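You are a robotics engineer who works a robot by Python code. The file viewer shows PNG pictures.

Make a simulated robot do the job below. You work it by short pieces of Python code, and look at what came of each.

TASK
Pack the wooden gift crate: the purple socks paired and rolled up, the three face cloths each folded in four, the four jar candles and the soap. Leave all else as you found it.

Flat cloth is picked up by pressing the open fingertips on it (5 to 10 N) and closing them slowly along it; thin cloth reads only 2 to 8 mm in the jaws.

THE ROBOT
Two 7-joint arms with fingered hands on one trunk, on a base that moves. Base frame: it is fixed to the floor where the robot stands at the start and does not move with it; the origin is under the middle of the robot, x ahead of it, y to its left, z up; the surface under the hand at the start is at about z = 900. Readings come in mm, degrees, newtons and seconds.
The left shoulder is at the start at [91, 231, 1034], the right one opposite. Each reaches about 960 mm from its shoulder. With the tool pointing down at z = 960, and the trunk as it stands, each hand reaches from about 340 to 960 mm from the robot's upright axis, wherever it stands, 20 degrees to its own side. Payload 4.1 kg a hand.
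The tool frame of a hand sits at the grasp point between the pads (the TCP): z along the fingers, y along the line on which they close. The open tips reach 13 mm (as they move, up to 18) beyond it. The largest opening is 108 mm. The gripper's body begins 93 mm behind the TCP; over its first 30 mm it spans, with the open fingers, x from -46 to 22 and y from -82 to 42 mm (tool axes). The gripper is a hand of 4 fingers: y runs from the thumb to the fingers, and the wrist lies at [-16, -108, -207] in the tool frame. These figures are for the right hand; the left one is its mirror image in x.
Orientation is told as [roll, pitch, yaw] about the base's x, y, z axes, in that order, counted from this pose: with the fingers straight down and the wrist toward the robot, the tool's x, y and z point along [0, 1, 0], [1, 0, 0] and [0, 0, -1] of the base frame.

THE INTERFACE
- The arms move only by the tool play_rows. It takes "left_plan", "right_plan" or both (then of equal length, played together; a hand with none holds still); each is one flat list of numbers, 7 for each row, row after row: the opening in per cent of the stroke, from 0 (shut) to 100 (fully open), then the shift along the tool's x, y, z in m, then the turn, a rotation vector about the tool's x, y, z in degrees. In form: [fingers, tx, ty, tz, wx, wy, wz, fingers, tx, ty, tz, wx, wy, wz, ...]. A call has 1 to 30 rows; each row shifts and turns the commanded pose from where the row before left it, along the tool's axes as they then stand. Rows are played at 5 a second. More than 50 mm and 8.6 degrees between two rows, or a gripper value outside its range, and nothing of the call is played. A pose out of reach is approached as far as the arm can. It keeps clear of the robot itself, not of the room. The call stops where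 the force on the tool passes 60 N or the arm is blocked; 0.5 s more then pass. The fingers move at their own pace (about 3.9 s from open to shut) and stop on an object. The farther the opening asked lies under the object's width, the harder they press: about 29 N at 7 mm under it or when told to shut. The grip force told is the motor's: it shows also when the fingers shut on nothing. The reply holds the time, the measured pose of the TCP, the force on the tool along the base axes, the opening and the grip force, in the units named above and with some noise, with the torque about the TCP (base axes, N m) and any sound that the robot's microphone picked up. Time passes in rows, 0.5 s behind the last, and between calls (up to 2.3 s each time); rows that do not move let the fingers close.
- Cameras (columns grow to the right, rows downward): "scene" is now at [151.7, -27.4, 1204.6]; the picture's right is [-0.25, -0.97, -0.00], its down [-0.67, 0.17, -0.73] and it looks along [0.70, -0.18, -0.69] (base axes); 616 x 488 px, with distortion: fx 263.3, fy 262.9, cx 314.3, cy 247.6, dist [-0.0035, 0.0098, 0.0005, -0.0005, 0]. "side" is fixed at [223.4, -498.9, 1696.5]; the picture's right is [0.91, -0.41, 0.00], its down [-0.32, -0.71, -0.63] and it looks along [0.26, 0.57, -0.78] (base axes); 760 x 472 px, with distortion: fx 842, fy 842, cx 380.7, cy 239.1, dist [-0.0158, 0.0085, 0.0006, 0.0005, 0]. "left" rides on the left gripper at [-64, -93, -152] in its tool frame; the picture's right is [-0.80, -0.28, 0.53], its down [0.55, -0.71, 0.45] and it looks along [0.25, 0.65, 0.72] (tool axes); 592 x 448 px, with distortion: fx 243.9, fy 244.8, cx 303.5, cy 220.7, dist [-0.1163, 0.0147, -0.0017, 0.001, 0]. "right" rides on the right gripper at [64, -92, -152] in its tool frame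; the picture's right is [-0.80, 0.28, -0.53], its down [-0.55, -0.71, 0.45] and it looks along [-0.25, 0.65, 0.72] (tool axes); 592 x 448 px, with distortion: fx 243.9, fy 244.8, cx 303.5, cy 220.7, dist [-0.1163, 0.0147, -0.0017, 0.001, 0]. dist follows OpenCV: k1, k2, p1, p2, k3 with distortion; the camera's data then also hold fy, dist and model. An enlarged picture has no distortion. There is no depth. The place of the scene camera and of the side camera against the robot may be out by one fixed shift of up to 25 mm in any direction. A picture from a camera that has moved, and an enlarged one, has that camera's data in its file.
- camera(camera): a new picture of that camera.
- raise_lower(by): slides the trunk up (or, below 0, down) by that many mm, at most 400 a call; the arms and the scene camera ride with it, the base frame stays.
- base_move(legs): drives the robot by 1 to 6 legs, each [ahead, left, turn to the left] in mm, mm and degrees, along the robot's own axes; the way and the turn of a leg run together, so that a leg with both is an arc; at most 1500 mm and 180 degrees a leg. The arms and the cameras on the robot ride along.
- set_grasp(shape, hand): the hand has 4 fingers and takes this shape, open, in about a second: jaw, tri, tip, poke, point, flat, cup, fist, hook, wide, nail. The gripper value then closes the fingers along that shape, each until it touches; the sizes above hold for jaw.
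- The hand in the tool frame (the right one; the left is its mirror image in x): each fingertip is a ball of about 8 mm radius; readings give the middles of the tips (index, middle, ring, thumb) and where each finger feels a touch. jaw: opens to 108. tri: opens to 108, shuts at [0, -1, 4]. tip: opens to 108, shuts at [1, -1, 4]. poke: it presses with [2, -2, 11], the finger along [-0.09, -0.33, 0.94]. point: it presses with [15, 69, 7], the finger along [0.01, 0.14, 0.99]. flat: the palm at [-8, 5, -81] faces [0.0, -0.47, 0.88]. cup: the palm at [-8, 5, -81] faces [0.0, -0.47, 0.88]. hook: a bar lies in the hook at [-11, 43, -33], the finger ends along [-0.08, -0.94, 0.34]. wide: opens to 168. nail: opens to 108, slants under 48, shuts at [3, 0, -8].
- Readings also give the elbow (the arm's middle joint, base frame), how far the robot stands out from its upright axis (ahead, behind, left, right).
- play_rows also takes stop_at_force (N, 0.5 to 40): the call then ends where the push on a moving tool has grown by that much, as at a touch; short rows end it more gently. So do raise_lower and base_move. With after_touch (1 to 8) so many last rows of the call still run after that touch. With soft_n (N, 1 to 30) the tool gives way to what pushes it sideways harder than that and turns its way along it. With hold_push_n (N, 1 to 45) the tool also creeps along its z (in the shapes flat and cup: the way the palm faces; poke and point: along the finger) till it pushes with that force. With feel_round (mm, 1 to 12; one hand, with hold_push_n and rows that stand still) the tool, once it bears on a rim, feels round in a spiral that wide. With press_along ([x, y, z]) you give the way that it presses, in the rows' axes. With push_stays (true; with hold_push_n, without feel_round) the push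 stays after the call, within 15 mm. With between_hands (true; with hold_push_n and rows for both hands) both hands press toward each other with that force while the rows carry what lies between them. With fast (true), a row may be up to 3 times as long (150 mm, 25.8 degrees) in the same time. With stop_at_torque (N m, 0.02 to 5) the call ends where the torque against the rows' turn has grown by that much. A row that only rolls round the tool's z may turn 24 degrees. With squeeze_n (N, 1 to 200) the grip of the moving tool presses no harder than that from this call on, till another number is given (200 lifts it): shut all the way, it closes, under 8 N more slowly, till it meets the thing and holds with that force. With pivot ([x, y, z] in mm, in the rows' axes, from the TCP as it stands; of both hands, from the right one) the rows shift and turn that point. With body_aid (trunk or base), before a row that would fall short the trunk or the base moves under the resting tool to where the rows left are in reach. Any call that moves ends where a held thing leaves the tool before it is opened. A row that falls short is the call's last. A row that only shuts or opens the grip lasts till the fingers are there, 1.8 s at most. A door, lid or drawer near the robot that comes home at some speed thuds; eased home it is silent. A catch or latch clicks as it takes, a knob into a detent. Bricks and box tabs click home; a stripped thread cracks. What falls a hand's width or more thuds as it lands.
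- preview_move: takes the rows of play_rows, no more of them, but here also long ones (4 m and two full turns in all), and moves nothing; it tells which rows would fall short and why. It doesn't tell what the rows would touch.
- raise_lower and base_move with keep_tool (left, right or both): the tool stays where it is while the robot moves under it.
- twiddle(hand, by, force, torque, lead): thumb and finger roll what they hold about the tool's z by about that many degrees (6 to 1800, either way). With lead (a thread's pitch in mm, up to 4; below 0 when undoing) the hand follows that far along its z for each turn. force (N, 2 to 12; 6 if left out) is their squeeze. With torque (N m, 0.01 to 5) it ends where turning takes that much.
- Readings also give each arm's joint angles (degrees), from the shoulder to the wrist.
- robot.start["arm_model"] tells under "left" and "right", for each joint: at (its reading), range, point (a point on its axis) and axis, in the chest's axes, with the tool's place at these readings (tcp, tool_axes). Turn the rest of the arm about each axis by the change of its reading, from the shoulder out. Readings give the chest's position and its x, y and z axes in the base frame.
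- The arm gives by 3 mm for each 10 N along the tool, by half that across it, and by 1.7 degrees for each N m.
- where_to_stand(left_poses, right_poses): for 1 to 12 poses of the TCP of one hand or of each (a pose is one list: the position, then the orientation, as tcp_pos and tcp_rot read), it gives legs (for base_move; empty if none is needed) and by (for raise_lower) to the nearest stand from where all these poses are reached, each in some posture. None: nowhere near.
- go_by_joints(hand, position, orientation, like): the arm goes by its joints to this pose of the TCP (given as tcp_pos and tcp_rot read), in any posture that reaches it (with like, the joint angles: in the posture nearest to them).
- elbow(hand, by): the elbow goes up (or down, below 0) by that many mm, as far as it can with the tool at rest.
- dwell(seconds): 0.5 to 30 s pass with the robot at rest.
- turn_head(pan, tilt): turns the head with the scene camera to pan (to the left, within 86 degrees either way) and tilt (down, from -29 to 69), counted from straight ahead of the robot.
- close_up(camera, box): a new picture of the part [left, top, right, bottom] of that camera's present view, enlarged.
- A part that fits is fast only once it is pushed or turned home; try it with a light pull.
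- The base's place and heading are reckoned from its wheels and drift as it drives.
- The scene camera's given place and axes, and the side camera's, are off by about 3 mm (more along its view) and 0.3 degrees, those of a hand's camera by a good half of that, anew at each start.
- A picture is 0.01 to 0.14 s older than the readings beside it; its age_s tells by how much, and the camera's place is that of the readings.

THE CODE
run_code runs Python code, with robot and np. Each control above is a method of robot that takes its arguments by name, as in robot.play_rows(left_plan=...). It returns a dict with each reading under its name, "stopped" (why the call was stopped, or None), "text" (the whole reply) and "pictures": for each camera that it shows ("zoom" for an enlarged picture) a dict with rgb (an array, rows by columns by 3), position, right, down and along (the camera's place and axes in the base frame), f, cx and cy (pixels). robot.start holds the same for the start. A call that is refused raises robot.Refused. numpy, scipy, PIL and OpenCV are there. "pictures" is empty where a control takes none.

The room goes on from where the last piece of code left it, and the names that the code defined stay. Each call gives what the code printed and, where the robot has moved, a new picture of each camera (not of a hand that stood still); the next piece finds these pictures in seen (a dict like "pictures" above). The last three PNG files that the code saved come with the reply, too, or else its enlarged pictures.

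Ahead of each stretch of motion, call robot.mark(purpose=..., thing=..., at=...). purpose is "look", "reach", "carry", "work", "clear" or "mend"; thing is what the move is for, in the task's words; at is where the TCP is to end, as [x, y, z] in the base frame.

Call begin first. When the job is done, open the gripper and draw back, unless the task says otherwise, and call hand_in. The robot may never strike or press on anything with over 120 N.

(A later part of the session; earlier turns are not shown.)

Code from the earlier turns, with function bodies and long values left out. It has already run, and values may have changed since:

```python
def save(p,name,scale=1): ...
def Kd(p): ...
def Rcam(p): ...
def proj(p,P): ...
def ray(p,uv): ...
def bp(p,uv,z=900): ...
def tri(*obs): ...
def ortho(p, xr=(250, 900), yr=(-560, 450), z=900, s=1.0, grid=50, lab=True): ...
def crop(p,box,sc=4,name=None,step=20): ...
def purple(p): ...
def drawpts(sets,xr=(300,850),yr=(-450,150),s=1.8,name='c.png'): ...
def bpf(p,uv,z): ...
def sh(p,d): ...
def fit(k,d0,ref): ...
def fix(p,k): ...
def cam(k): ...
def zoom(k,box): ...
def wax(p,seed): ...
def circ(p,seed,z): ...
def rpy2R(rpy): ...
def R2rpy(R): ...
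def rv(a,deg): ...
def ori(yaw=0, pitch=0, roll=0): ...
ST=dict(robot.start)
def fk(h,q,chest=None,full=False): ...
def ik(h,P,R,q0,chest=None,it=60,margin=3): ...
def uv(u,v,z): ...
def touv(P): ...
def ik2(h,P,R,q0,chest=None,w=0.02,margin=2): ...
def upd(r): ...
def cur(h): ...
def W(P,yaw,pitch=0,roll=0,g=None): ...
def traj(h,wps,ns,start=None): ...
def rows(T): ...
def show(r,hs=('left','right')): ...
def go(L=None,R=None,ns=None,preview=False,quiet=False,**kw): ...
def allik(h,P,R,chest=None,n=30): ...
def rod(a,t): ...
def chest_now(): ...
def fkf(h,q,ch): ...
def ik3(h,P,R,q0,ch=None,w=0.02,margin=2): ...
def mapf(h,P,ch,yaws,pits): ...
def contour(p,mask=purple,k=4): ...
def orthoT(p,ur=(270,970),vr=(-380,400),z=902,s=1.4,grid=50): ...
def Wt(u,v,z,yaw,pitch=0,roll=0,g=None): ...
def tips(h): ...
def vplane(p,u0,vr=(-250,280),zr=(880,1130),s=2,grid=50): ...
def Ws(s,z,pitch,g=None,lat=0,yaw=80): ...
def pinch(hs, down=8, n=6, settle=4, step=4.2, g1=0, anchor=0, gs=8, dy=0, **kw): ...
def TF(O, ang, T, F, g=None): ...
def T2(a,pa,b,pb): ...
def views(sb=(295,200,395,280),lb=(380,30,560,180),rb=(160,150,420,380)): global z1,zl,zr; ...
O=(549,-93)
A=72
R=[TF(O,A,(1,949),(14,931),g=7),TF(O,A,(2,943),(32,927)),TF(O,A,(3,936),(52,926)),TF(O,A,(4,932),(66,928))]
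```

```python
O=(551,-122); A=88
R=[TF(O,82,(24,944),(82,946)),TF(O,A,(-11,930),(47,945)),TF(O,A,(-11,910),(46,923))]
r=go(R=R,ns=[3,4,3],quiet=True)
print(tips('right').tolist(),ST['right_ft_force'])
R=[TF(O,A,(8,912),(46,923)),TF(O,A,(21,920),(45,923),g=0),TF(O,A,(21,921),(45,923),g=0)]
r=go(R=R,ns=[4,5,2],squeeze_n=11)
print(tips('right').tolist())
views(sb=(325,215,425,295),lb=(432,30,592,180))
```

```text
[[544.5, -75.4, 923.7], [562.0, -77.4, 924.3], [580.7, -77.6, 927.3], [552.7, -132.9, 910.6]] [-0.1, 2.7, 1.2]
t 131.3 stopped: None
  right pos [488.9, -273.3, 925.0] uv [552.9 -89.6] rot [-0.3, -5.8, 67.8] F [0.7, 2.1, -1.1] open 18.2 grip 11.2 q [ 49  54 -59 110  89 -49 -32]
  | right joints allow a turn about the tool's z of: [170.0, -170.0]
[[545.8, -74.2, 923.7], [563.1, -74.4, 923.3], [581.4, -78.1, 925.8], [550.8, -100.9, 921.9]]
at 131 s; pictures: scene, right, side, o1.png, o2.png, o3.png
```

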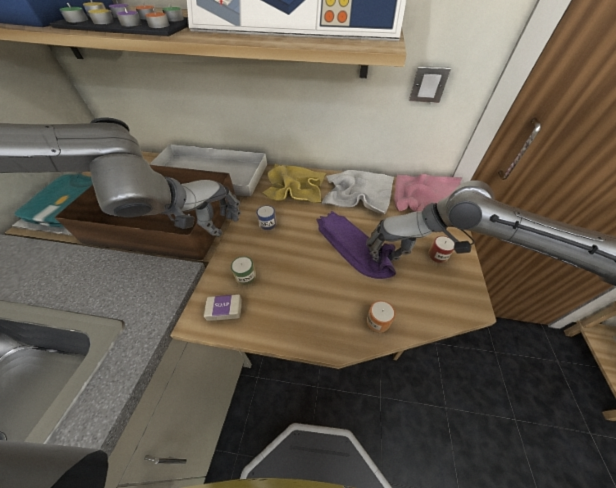

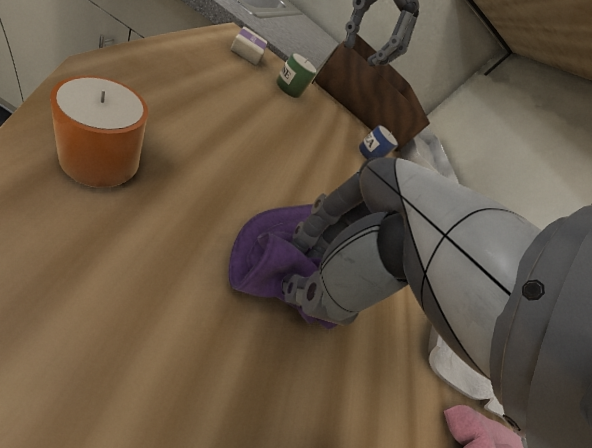

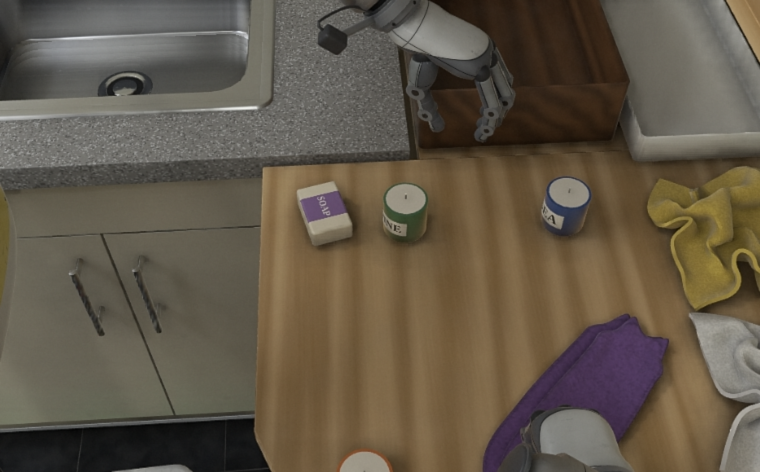

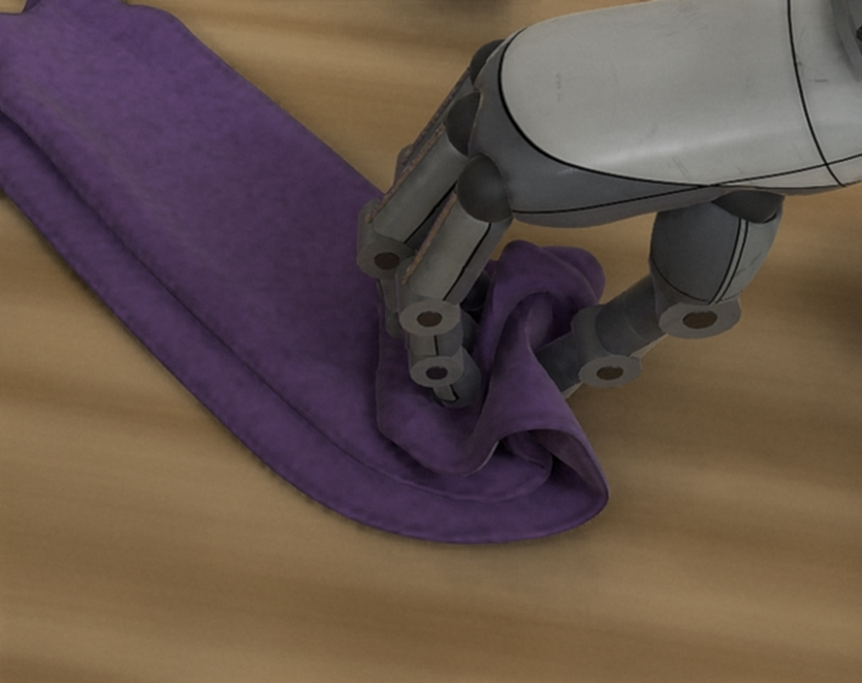

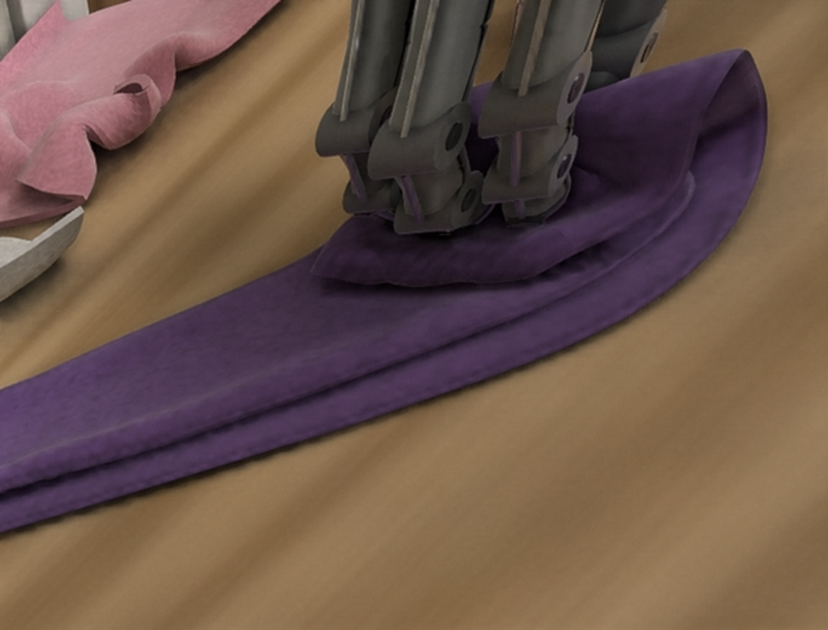

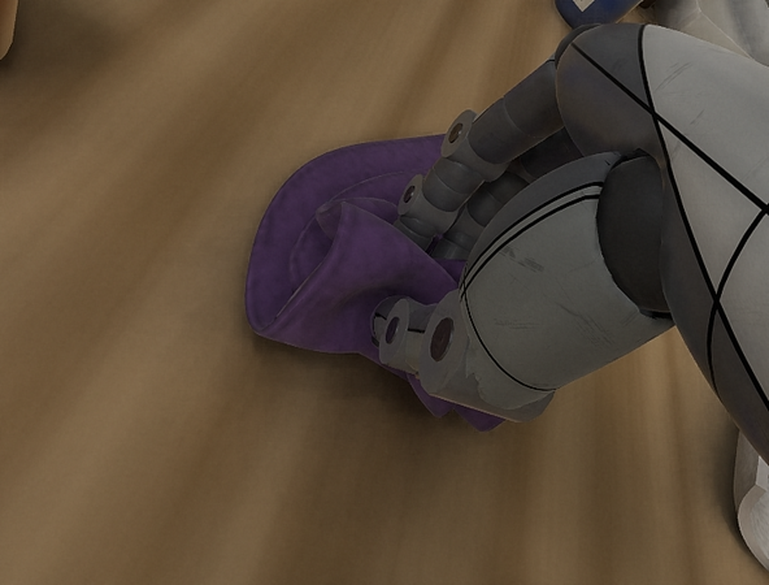

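```python
R=[Wt(554,-80,945,64,-8),Wt(562,-54,958,53,-24),Wt(578,-26,954,41,-42),Wt(594,-5,937,31,-56)]
go(R=R,ns=[3,4,4,4],preview=True)
```

```text
right max step 10.4 max turn 5.9
every row is in reach
right fingertips at the last pose, as now bent (base frame): [[557.0, -197.0, 922.0], [567.0, -212.0, 921.0], [576.0, -228.0, 925.0], [549.0, -210.0, 944.0]]
at 131 s; pictures: scene, side
```

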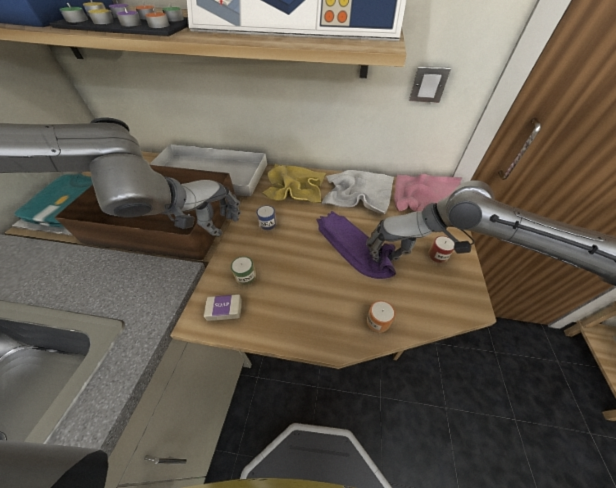

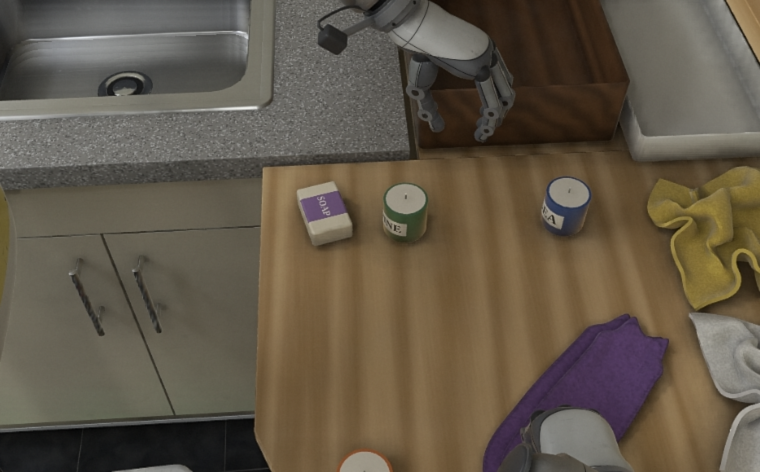

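```python
R[-1][2]=939
r=go(R=R,ns=[3,4,4,4])
print(tips('right').tolist())
views(sb=(310,205,410,285),lb=(410,30,580,180))
```

```text
t 134.8 stopped: None
  right pos [556.7, -207.0, 938.3] uv [593.9  -4.1] rot [0.4, 56.2, 31.2] F [-2.4, 1.6, -1.7] open 9.2 grip 11.4 q [ 78  14 -79  60  86 -97  13]
  | right joints allow a turn about the tool's z of: [90.0, -20.0]
[[589.7, 3.1, 927.1], [603.7, -7.2, 926.3], [618.7, -17.4, 931.3], [588.2, -11.2, 947.8]]
at 135 s; pictures: scene, right, side, o1.png, o2.png, o3.png
```

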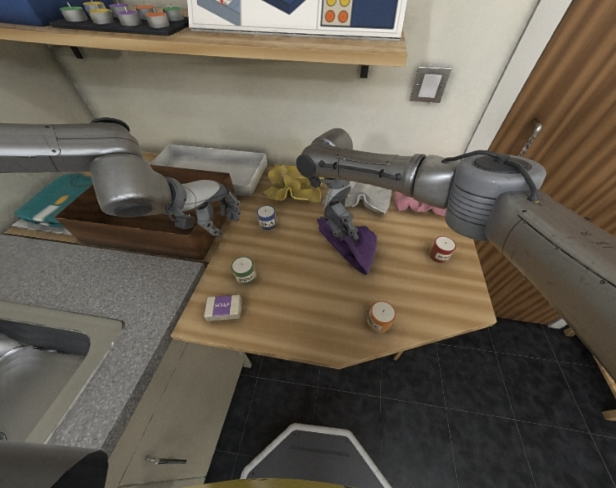

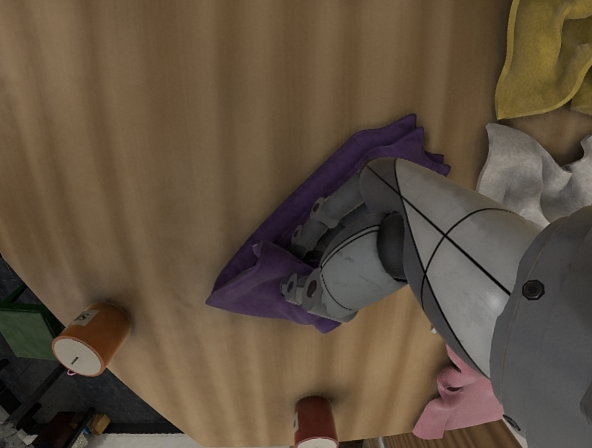

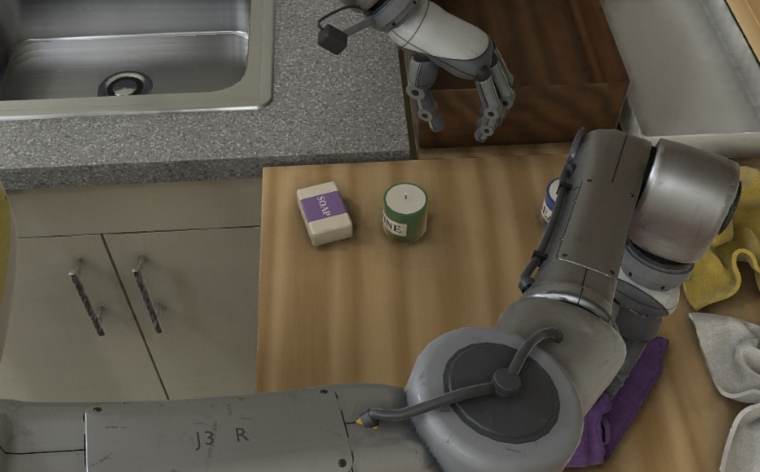

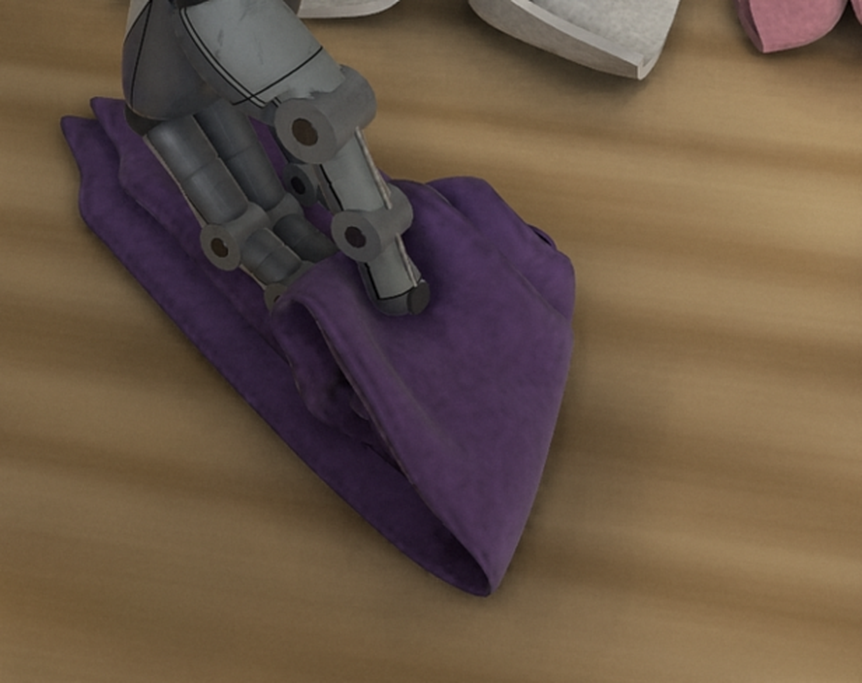

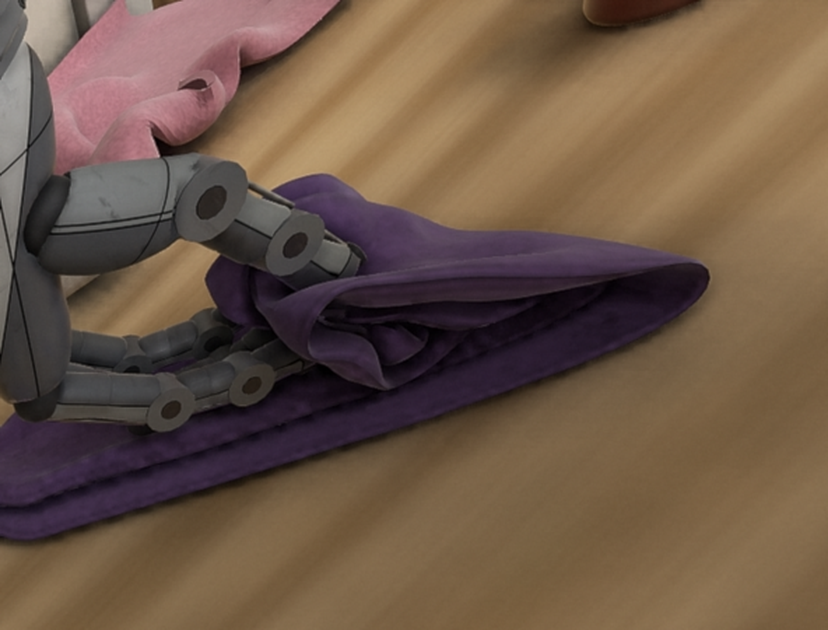

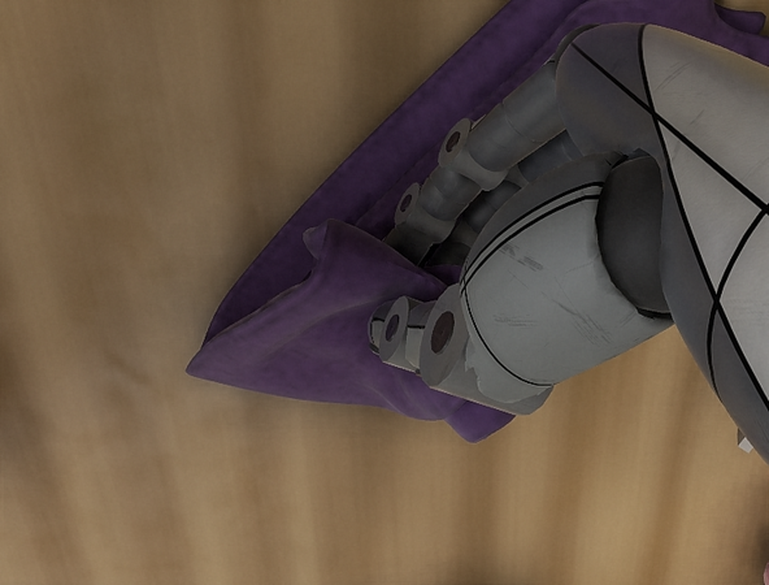

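```python
O=(594,-4); A=51
R=[TF(O,A,(-18,954),(3,926)),TF(O,A,(-27,942),(6,925)),TF(O,A,(-26,936),(26,924)),TF(O,A,(-25,935),(56,925))]
r=go(R=R,ns=[3,4,4,5])
print(tips('right').tolist())
views(sb=(310,205,410,285),lb=(410,30,580,180))
save(orthoT(zoom('scene',[290,195,440,305]),ur=(450,740),vr=(-130,170),s=3,z=915),'o3.png')
```

```text
t 138.7 stopped: None
  right pos [570.8, -198.8, 932.6] uv [604.4   8.4] rot [0.0, 6.0, 31.2] F [-0.8, 1.1, -0.6] open 62.5 grip 0.0 q [ 59  39 -71 104  52 -59  32]
  | right joints allow a turn about the tool's z of: [150.0, -140.0]
[[622.0, 44.7, 924.1], [637.0, 33.5, 924.0], [651.1, 22.3, 927.1], [582.7, -25.2, 933.6]]
at 139 s; pictures: scene, right, side, o1.png, o2.png, o3.png
```

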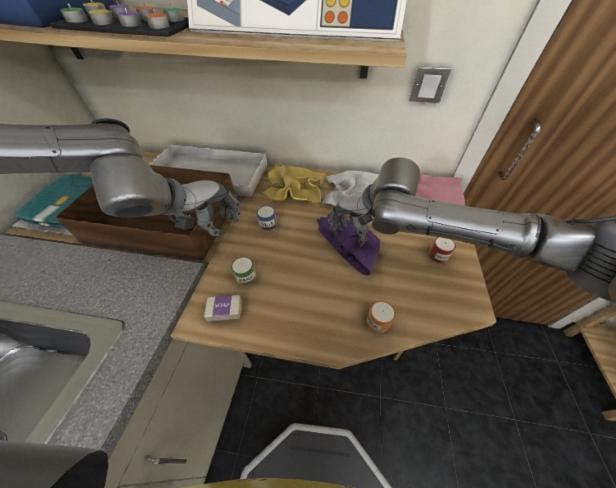

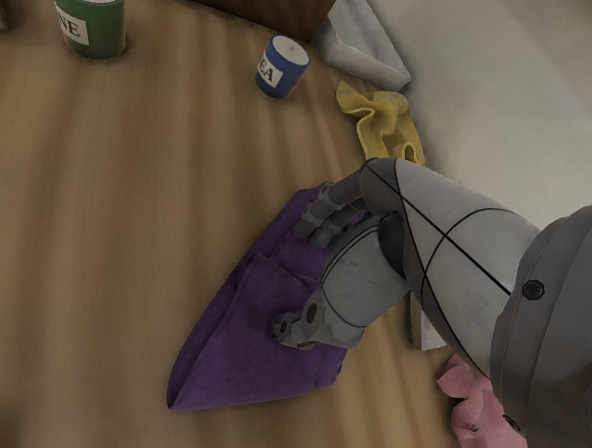

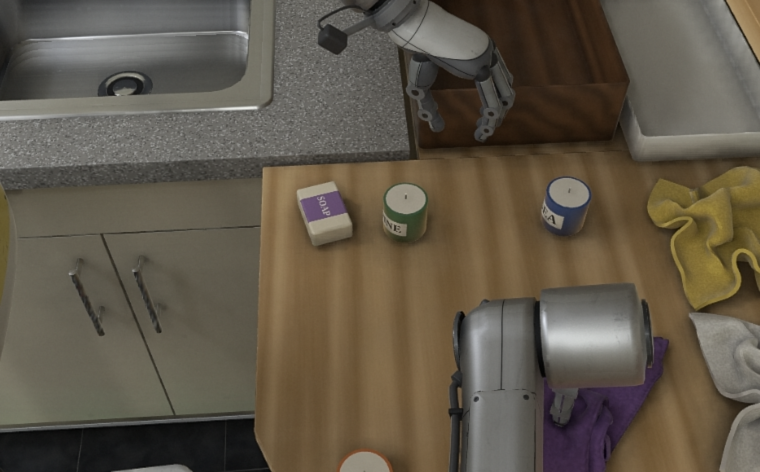

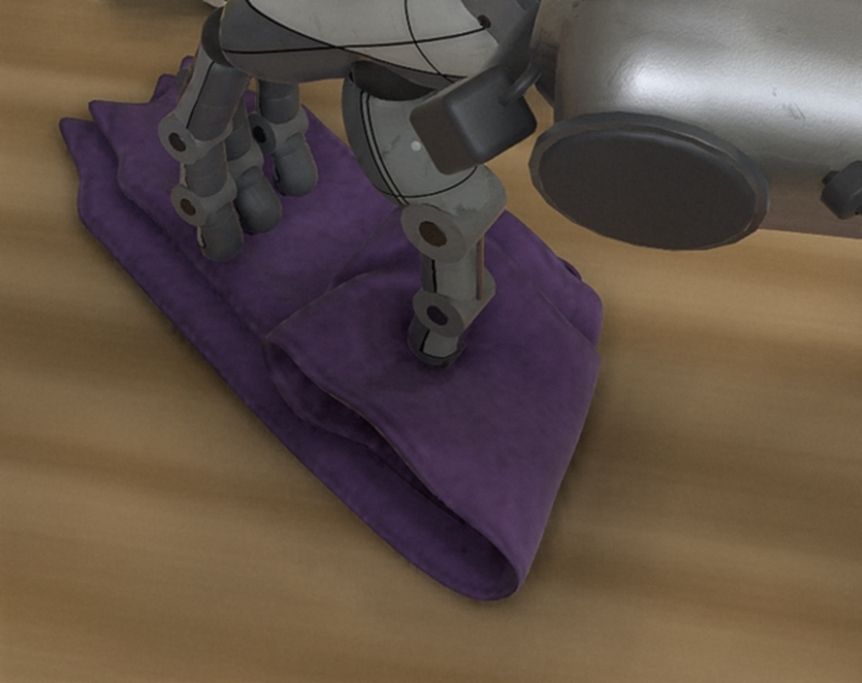

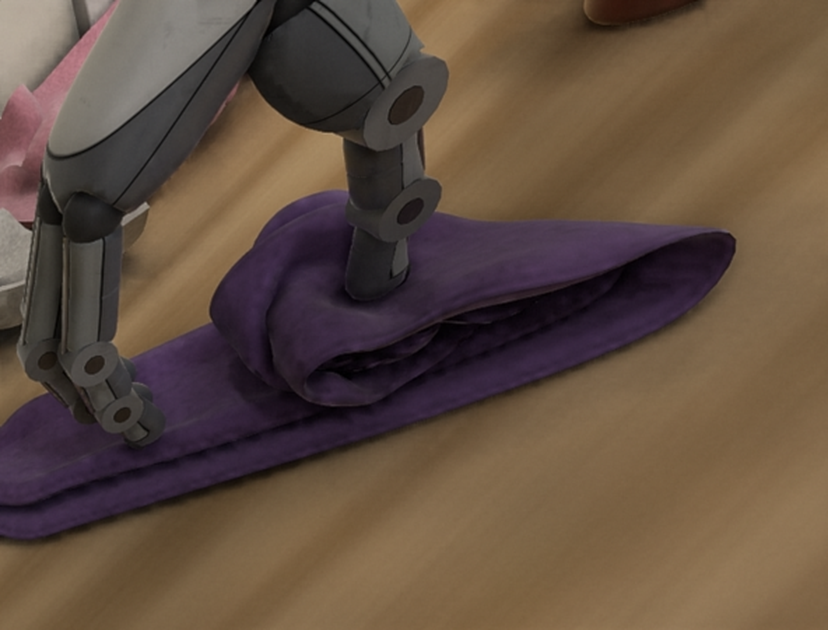

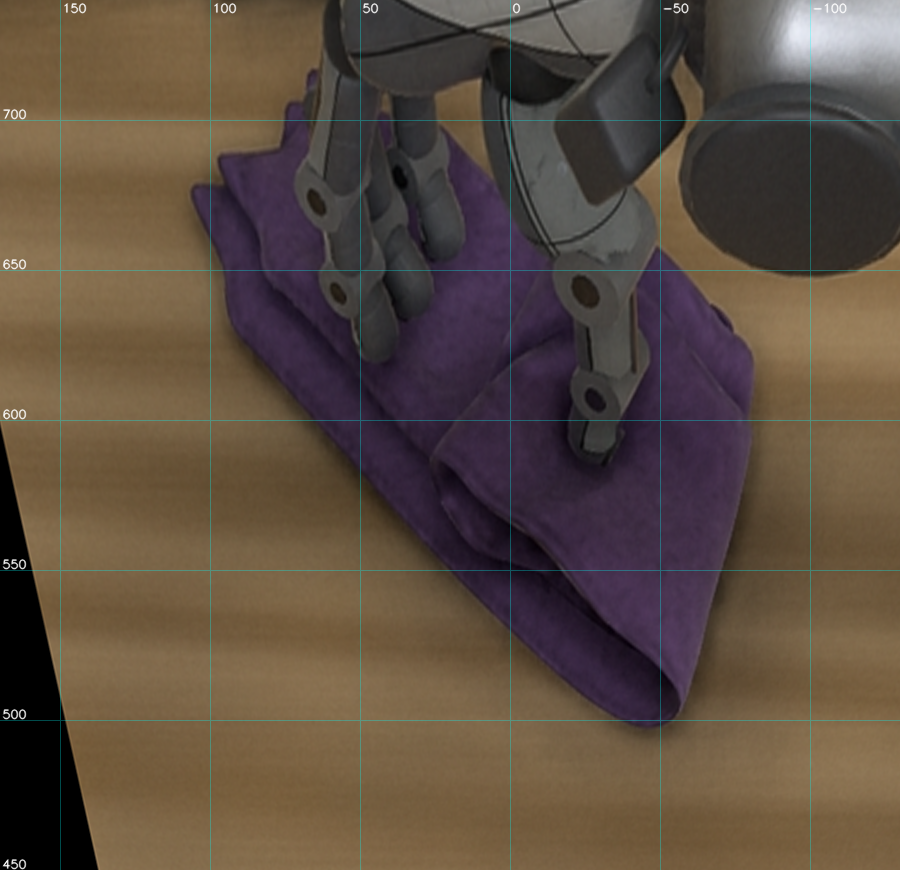

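```python
O=(560,-70); A=62
R=[TF(O,56,(46,948),(125,942)),TF(O,A,(8,945),(72,954)),TF(O,A,(-12,930),(50,950)),TF(O,A,(-12,910),(49,926))]
r=go(R=R,ns=[2,4,2,3],quiet=True)
print(tips('right').tolist(),ST['right_ft_force'])
R=[TF(O,A,(8,912),(49,926)),TF(O,A,(21,921),(48,926),g=0),TF(O,A,(21,922),(48,926),g=0)]
r=go(R=R,ns=[4,5,2],squeeze_n=11)
print(tips('right').tolist())
R=[Wt(581,-31,948,40,-8),Wt(600,-8,964,35,-24),Wt(624,18,960,30,-40),Wt(644,39,940,27,-52)]
go(R=R,ns=[3,4,4,4],preview=True)
views(sb=(310,205,410,285),lb=(410,30,580,180))
```

```text
[[574.7, -24.5, 928.1], [591.6, -32.8, 928.4], [606.9, -42.8, 931.6], [556.3, -83.3, 912.2]] [1.4, 0.6, 4.6]
t 144.4 stopped: None
  right pos [527.7, -234.1, 926.1] uv [575.9 -39.5] rot [-0.2, -9.7, 41.9] F [0.2, 0.4, 1.0] open 14.9 grip 10.9 q [ 47  51 -67 114  49 -38  19]
  | right joints allow a turn about the tool's z of: [110.0, -200.0]
[[575.5, -23.2, 925.0], [591.8, -30.9, 924.7], [606.2, -42.6, 926.4], [570.7, -46.9, 922.3]]
right max step 11.6 max turn 7.5
right hand would fall short: row 14 (row 14: the arm is stretched; short by 4.0 mm and 1.0 degrees; the last pose is in reach with the trunk moved by -100.0 mm; with body_aid the robot looks for a place from which the rows are in reach)
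right fingertips at the last pose, as now bent (base frame): [[620.0, -173.0, 927.0], [628.0, -188.0, 925.0], [636.0, -205.0, 931.0], [611.0, -185.0, 946.0]]
at 145 s; pictures: scene, right, side, o1.png, o2.png, o3.png
```

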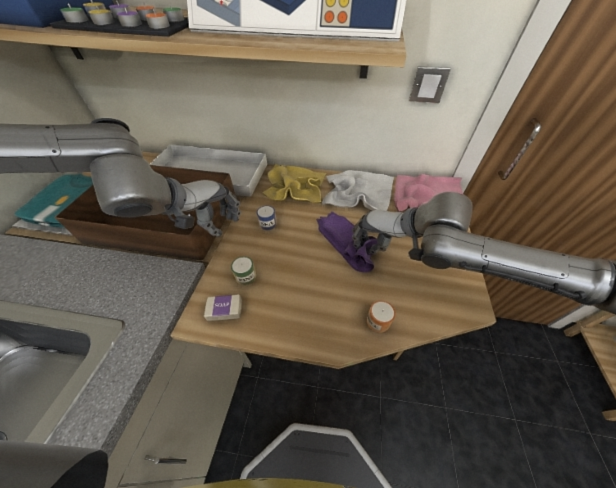

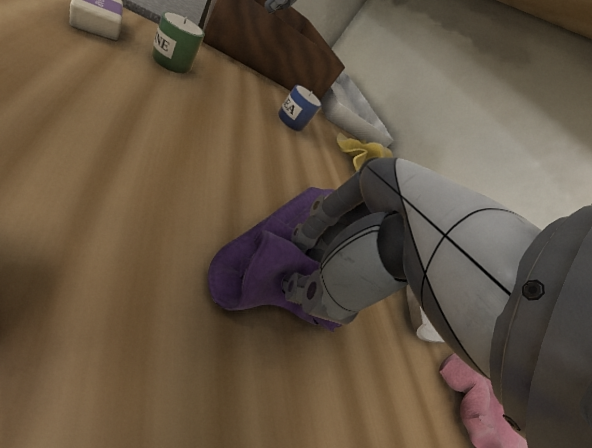

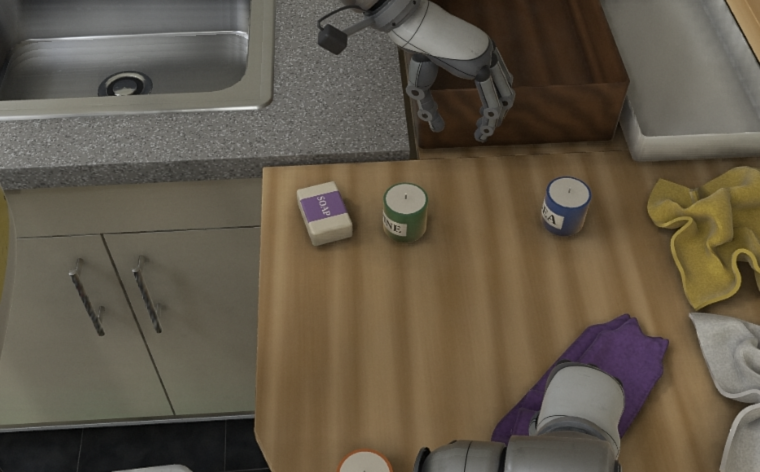

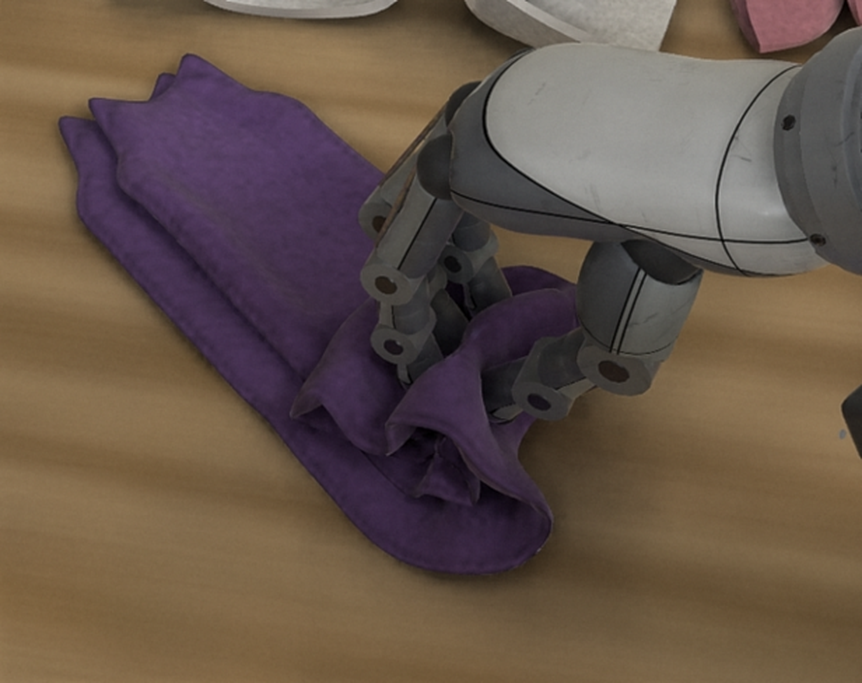

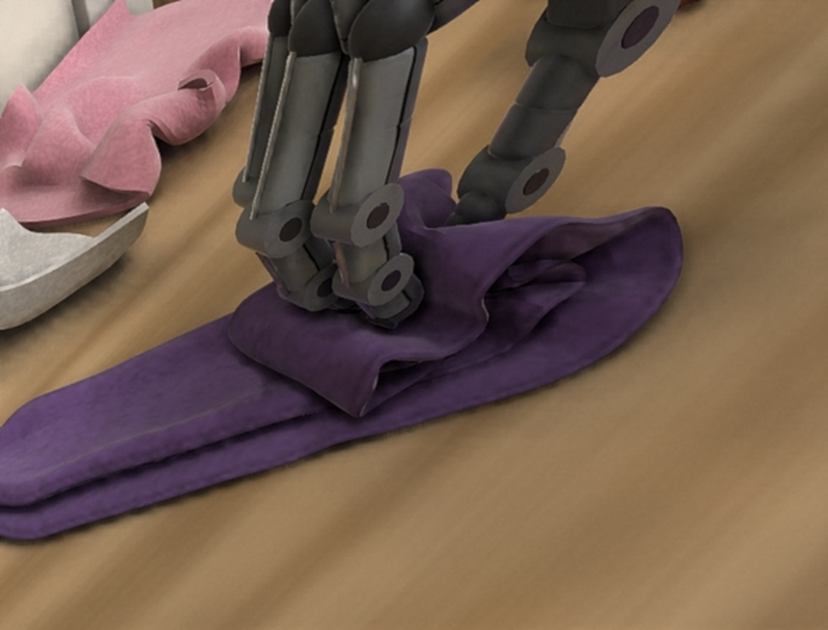

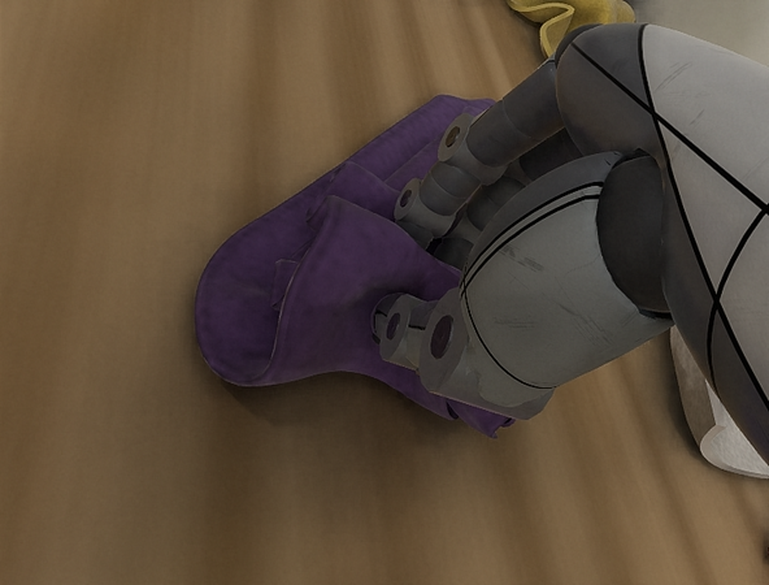

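```python
R=[Wt(581,-31,948,40,-6),Wt(600,-8,966,35,-20),Wt(624,18,961,30,-35),Wt(642,37,939,27,-46)]
r=go(R=R,ns=[3,4,4,4])
print(tips('right').tolist())
views(sb=(295,195,395,275),lb=(390,30,560,180))
```

```text
t 149.3 stopped: None
  right pos [615.8, -183.4, 938.4] uv [641.4  38.3] rot [0.3, 46.1, 27.4] F [-0.5, 1.3, -1.6] open 4.5 grip 10.9 q [ 80   8 -78  46  86 -88   9]
  | right joints allow a turn about the tool's z of: [60.0, -10.0]
[[637.9, 46.9, 928.8], [651.0, 35.5, 928.0], [663.5, 21.6, 933.9], [634.4, 32.2, 944.4]]
at 151 s; pictures: scene, right, side, o1.png, o2.png, o3.png
```

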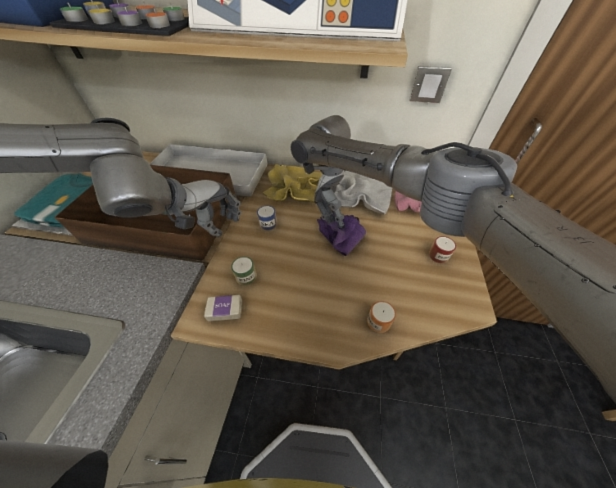

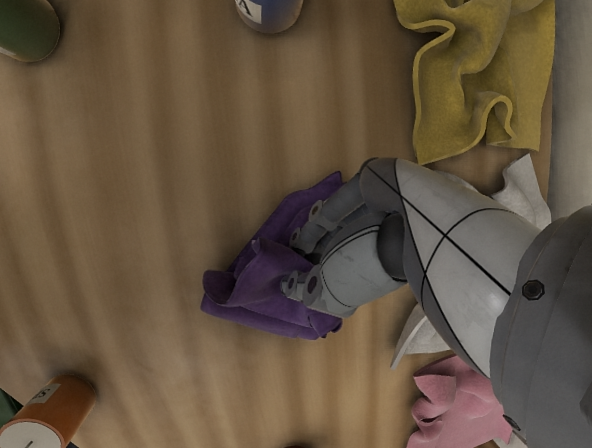

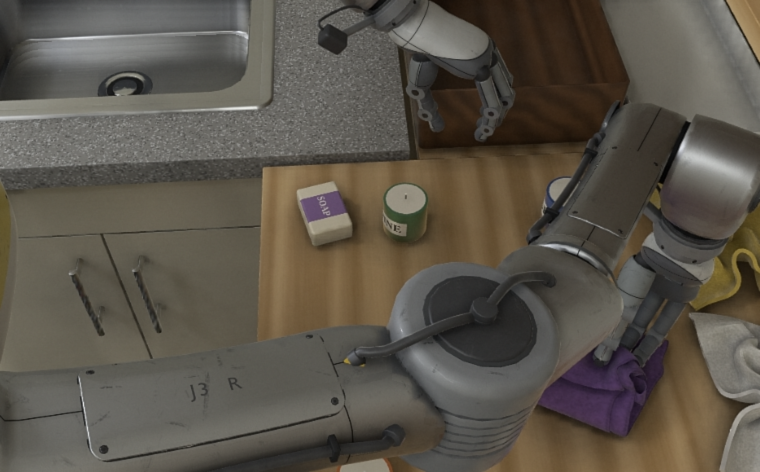

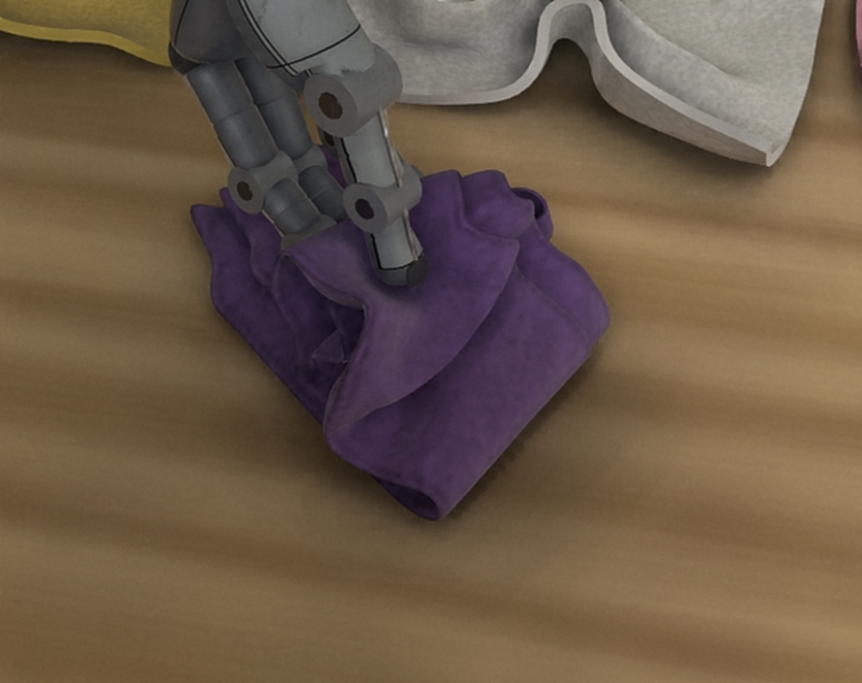

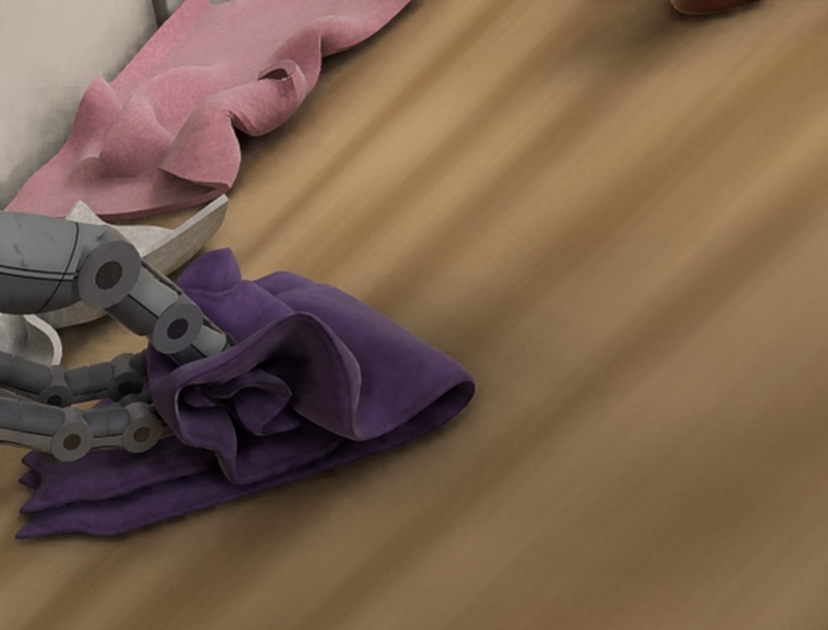

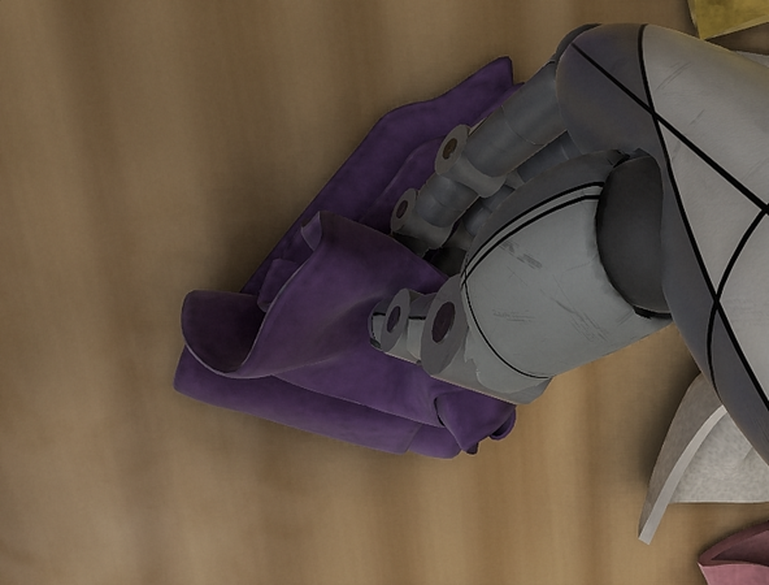

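```python
R=[Wt(622,18,952,30,-48),Wt(588,-22,948,38,-54),Wt(582,-30,939,40,-56)]
r=go(R=R,ns=[3,4,2],quiet=True)
print(tips('right').tolist())
views(sb=(315,210,415,290),lb=(420,30,590,180))
```

```text
[[575.5, -24.1, 929.7], [591.8, -33.1, 927.7], [607.8, -42.1, 935.5], [577.2, -36.3, 946.5]]
at 154 s; pictures: scene, right, side, o1.png, o2.png, o3.png
```

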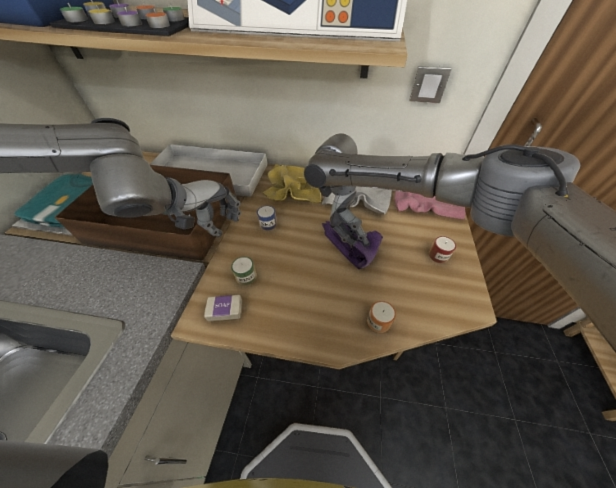

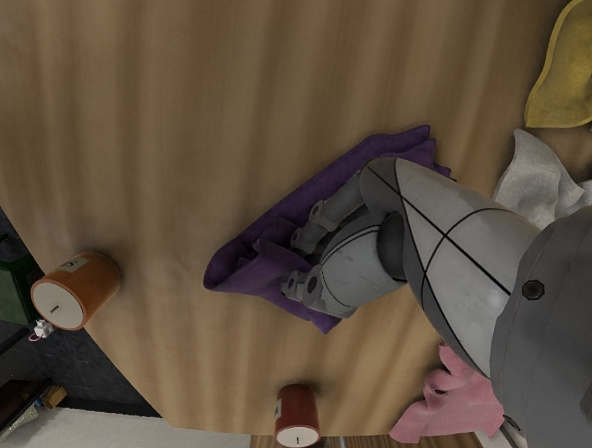

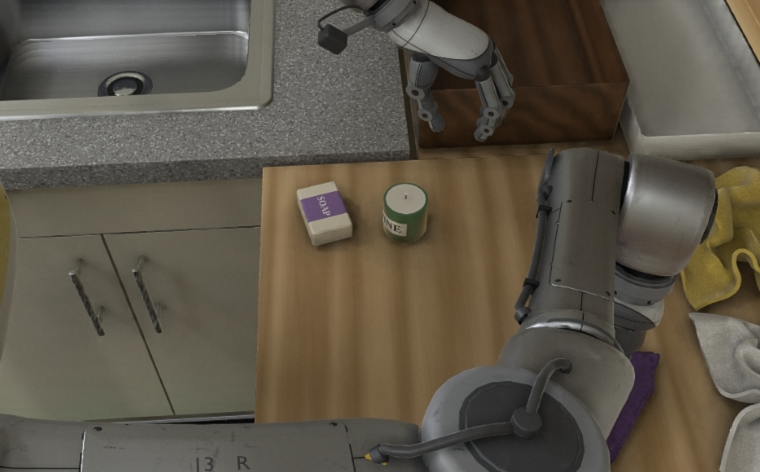

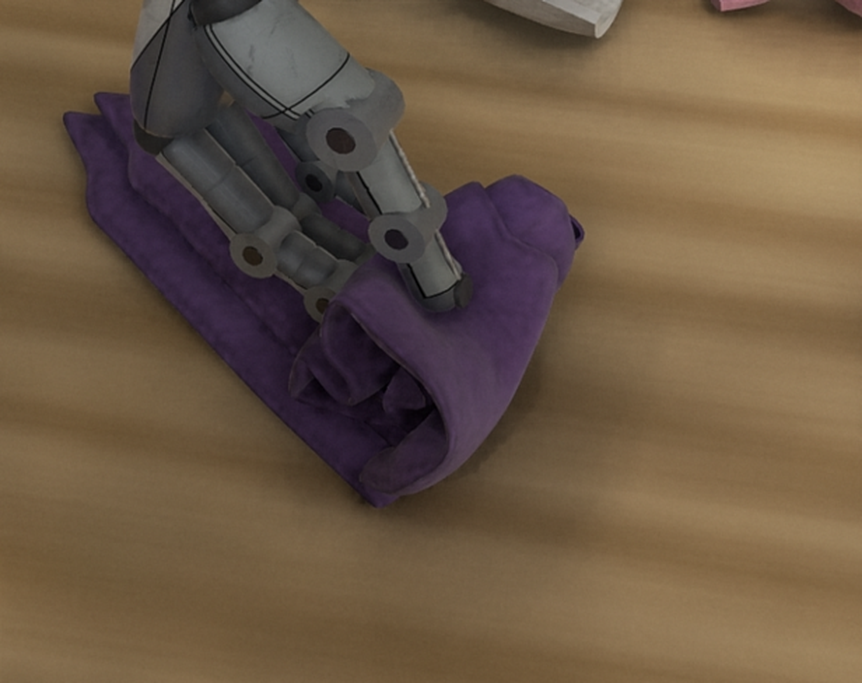

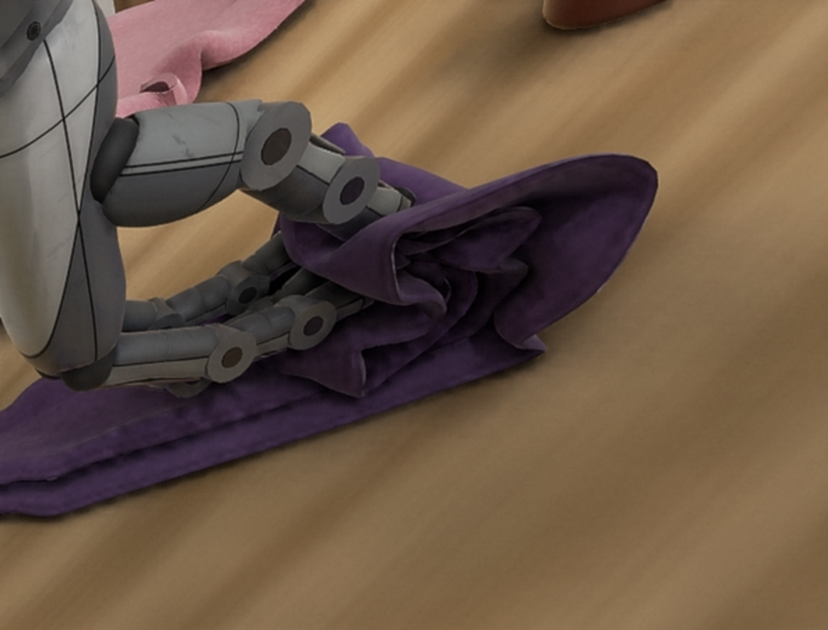

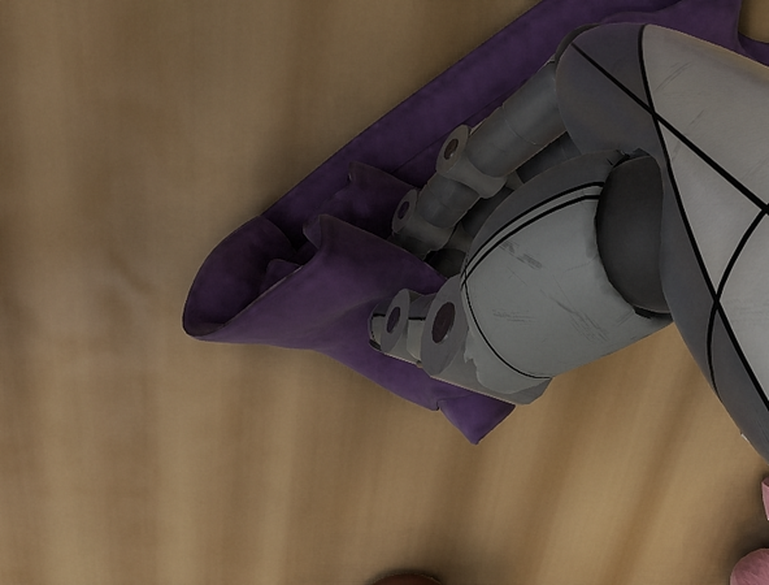

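```python
robot.mark(purpose='mend',thing='roll of purple socks',at=uv(626,18,939).round().tolist())
R=[Wt(589,-22,956,37,-50),Wt(610,1,956,32,-48),Wt(626,18,939,28,-50)]
r=go(R=R,ns=[3,3,3],quiet=True)
print(tips('right').tolist())
views(sb=(300,200,400,280),lb=(400,30,570,180))
```

```text
[[621.3, 25.2, 930.0], [635.6, 13.1, 928.1], [648.7, 0.3, 935.9], [619.1, 11.6, 945.6]]
at 158 s; pictures: scene, right, side, o1.png, o2.png, o3.png
```

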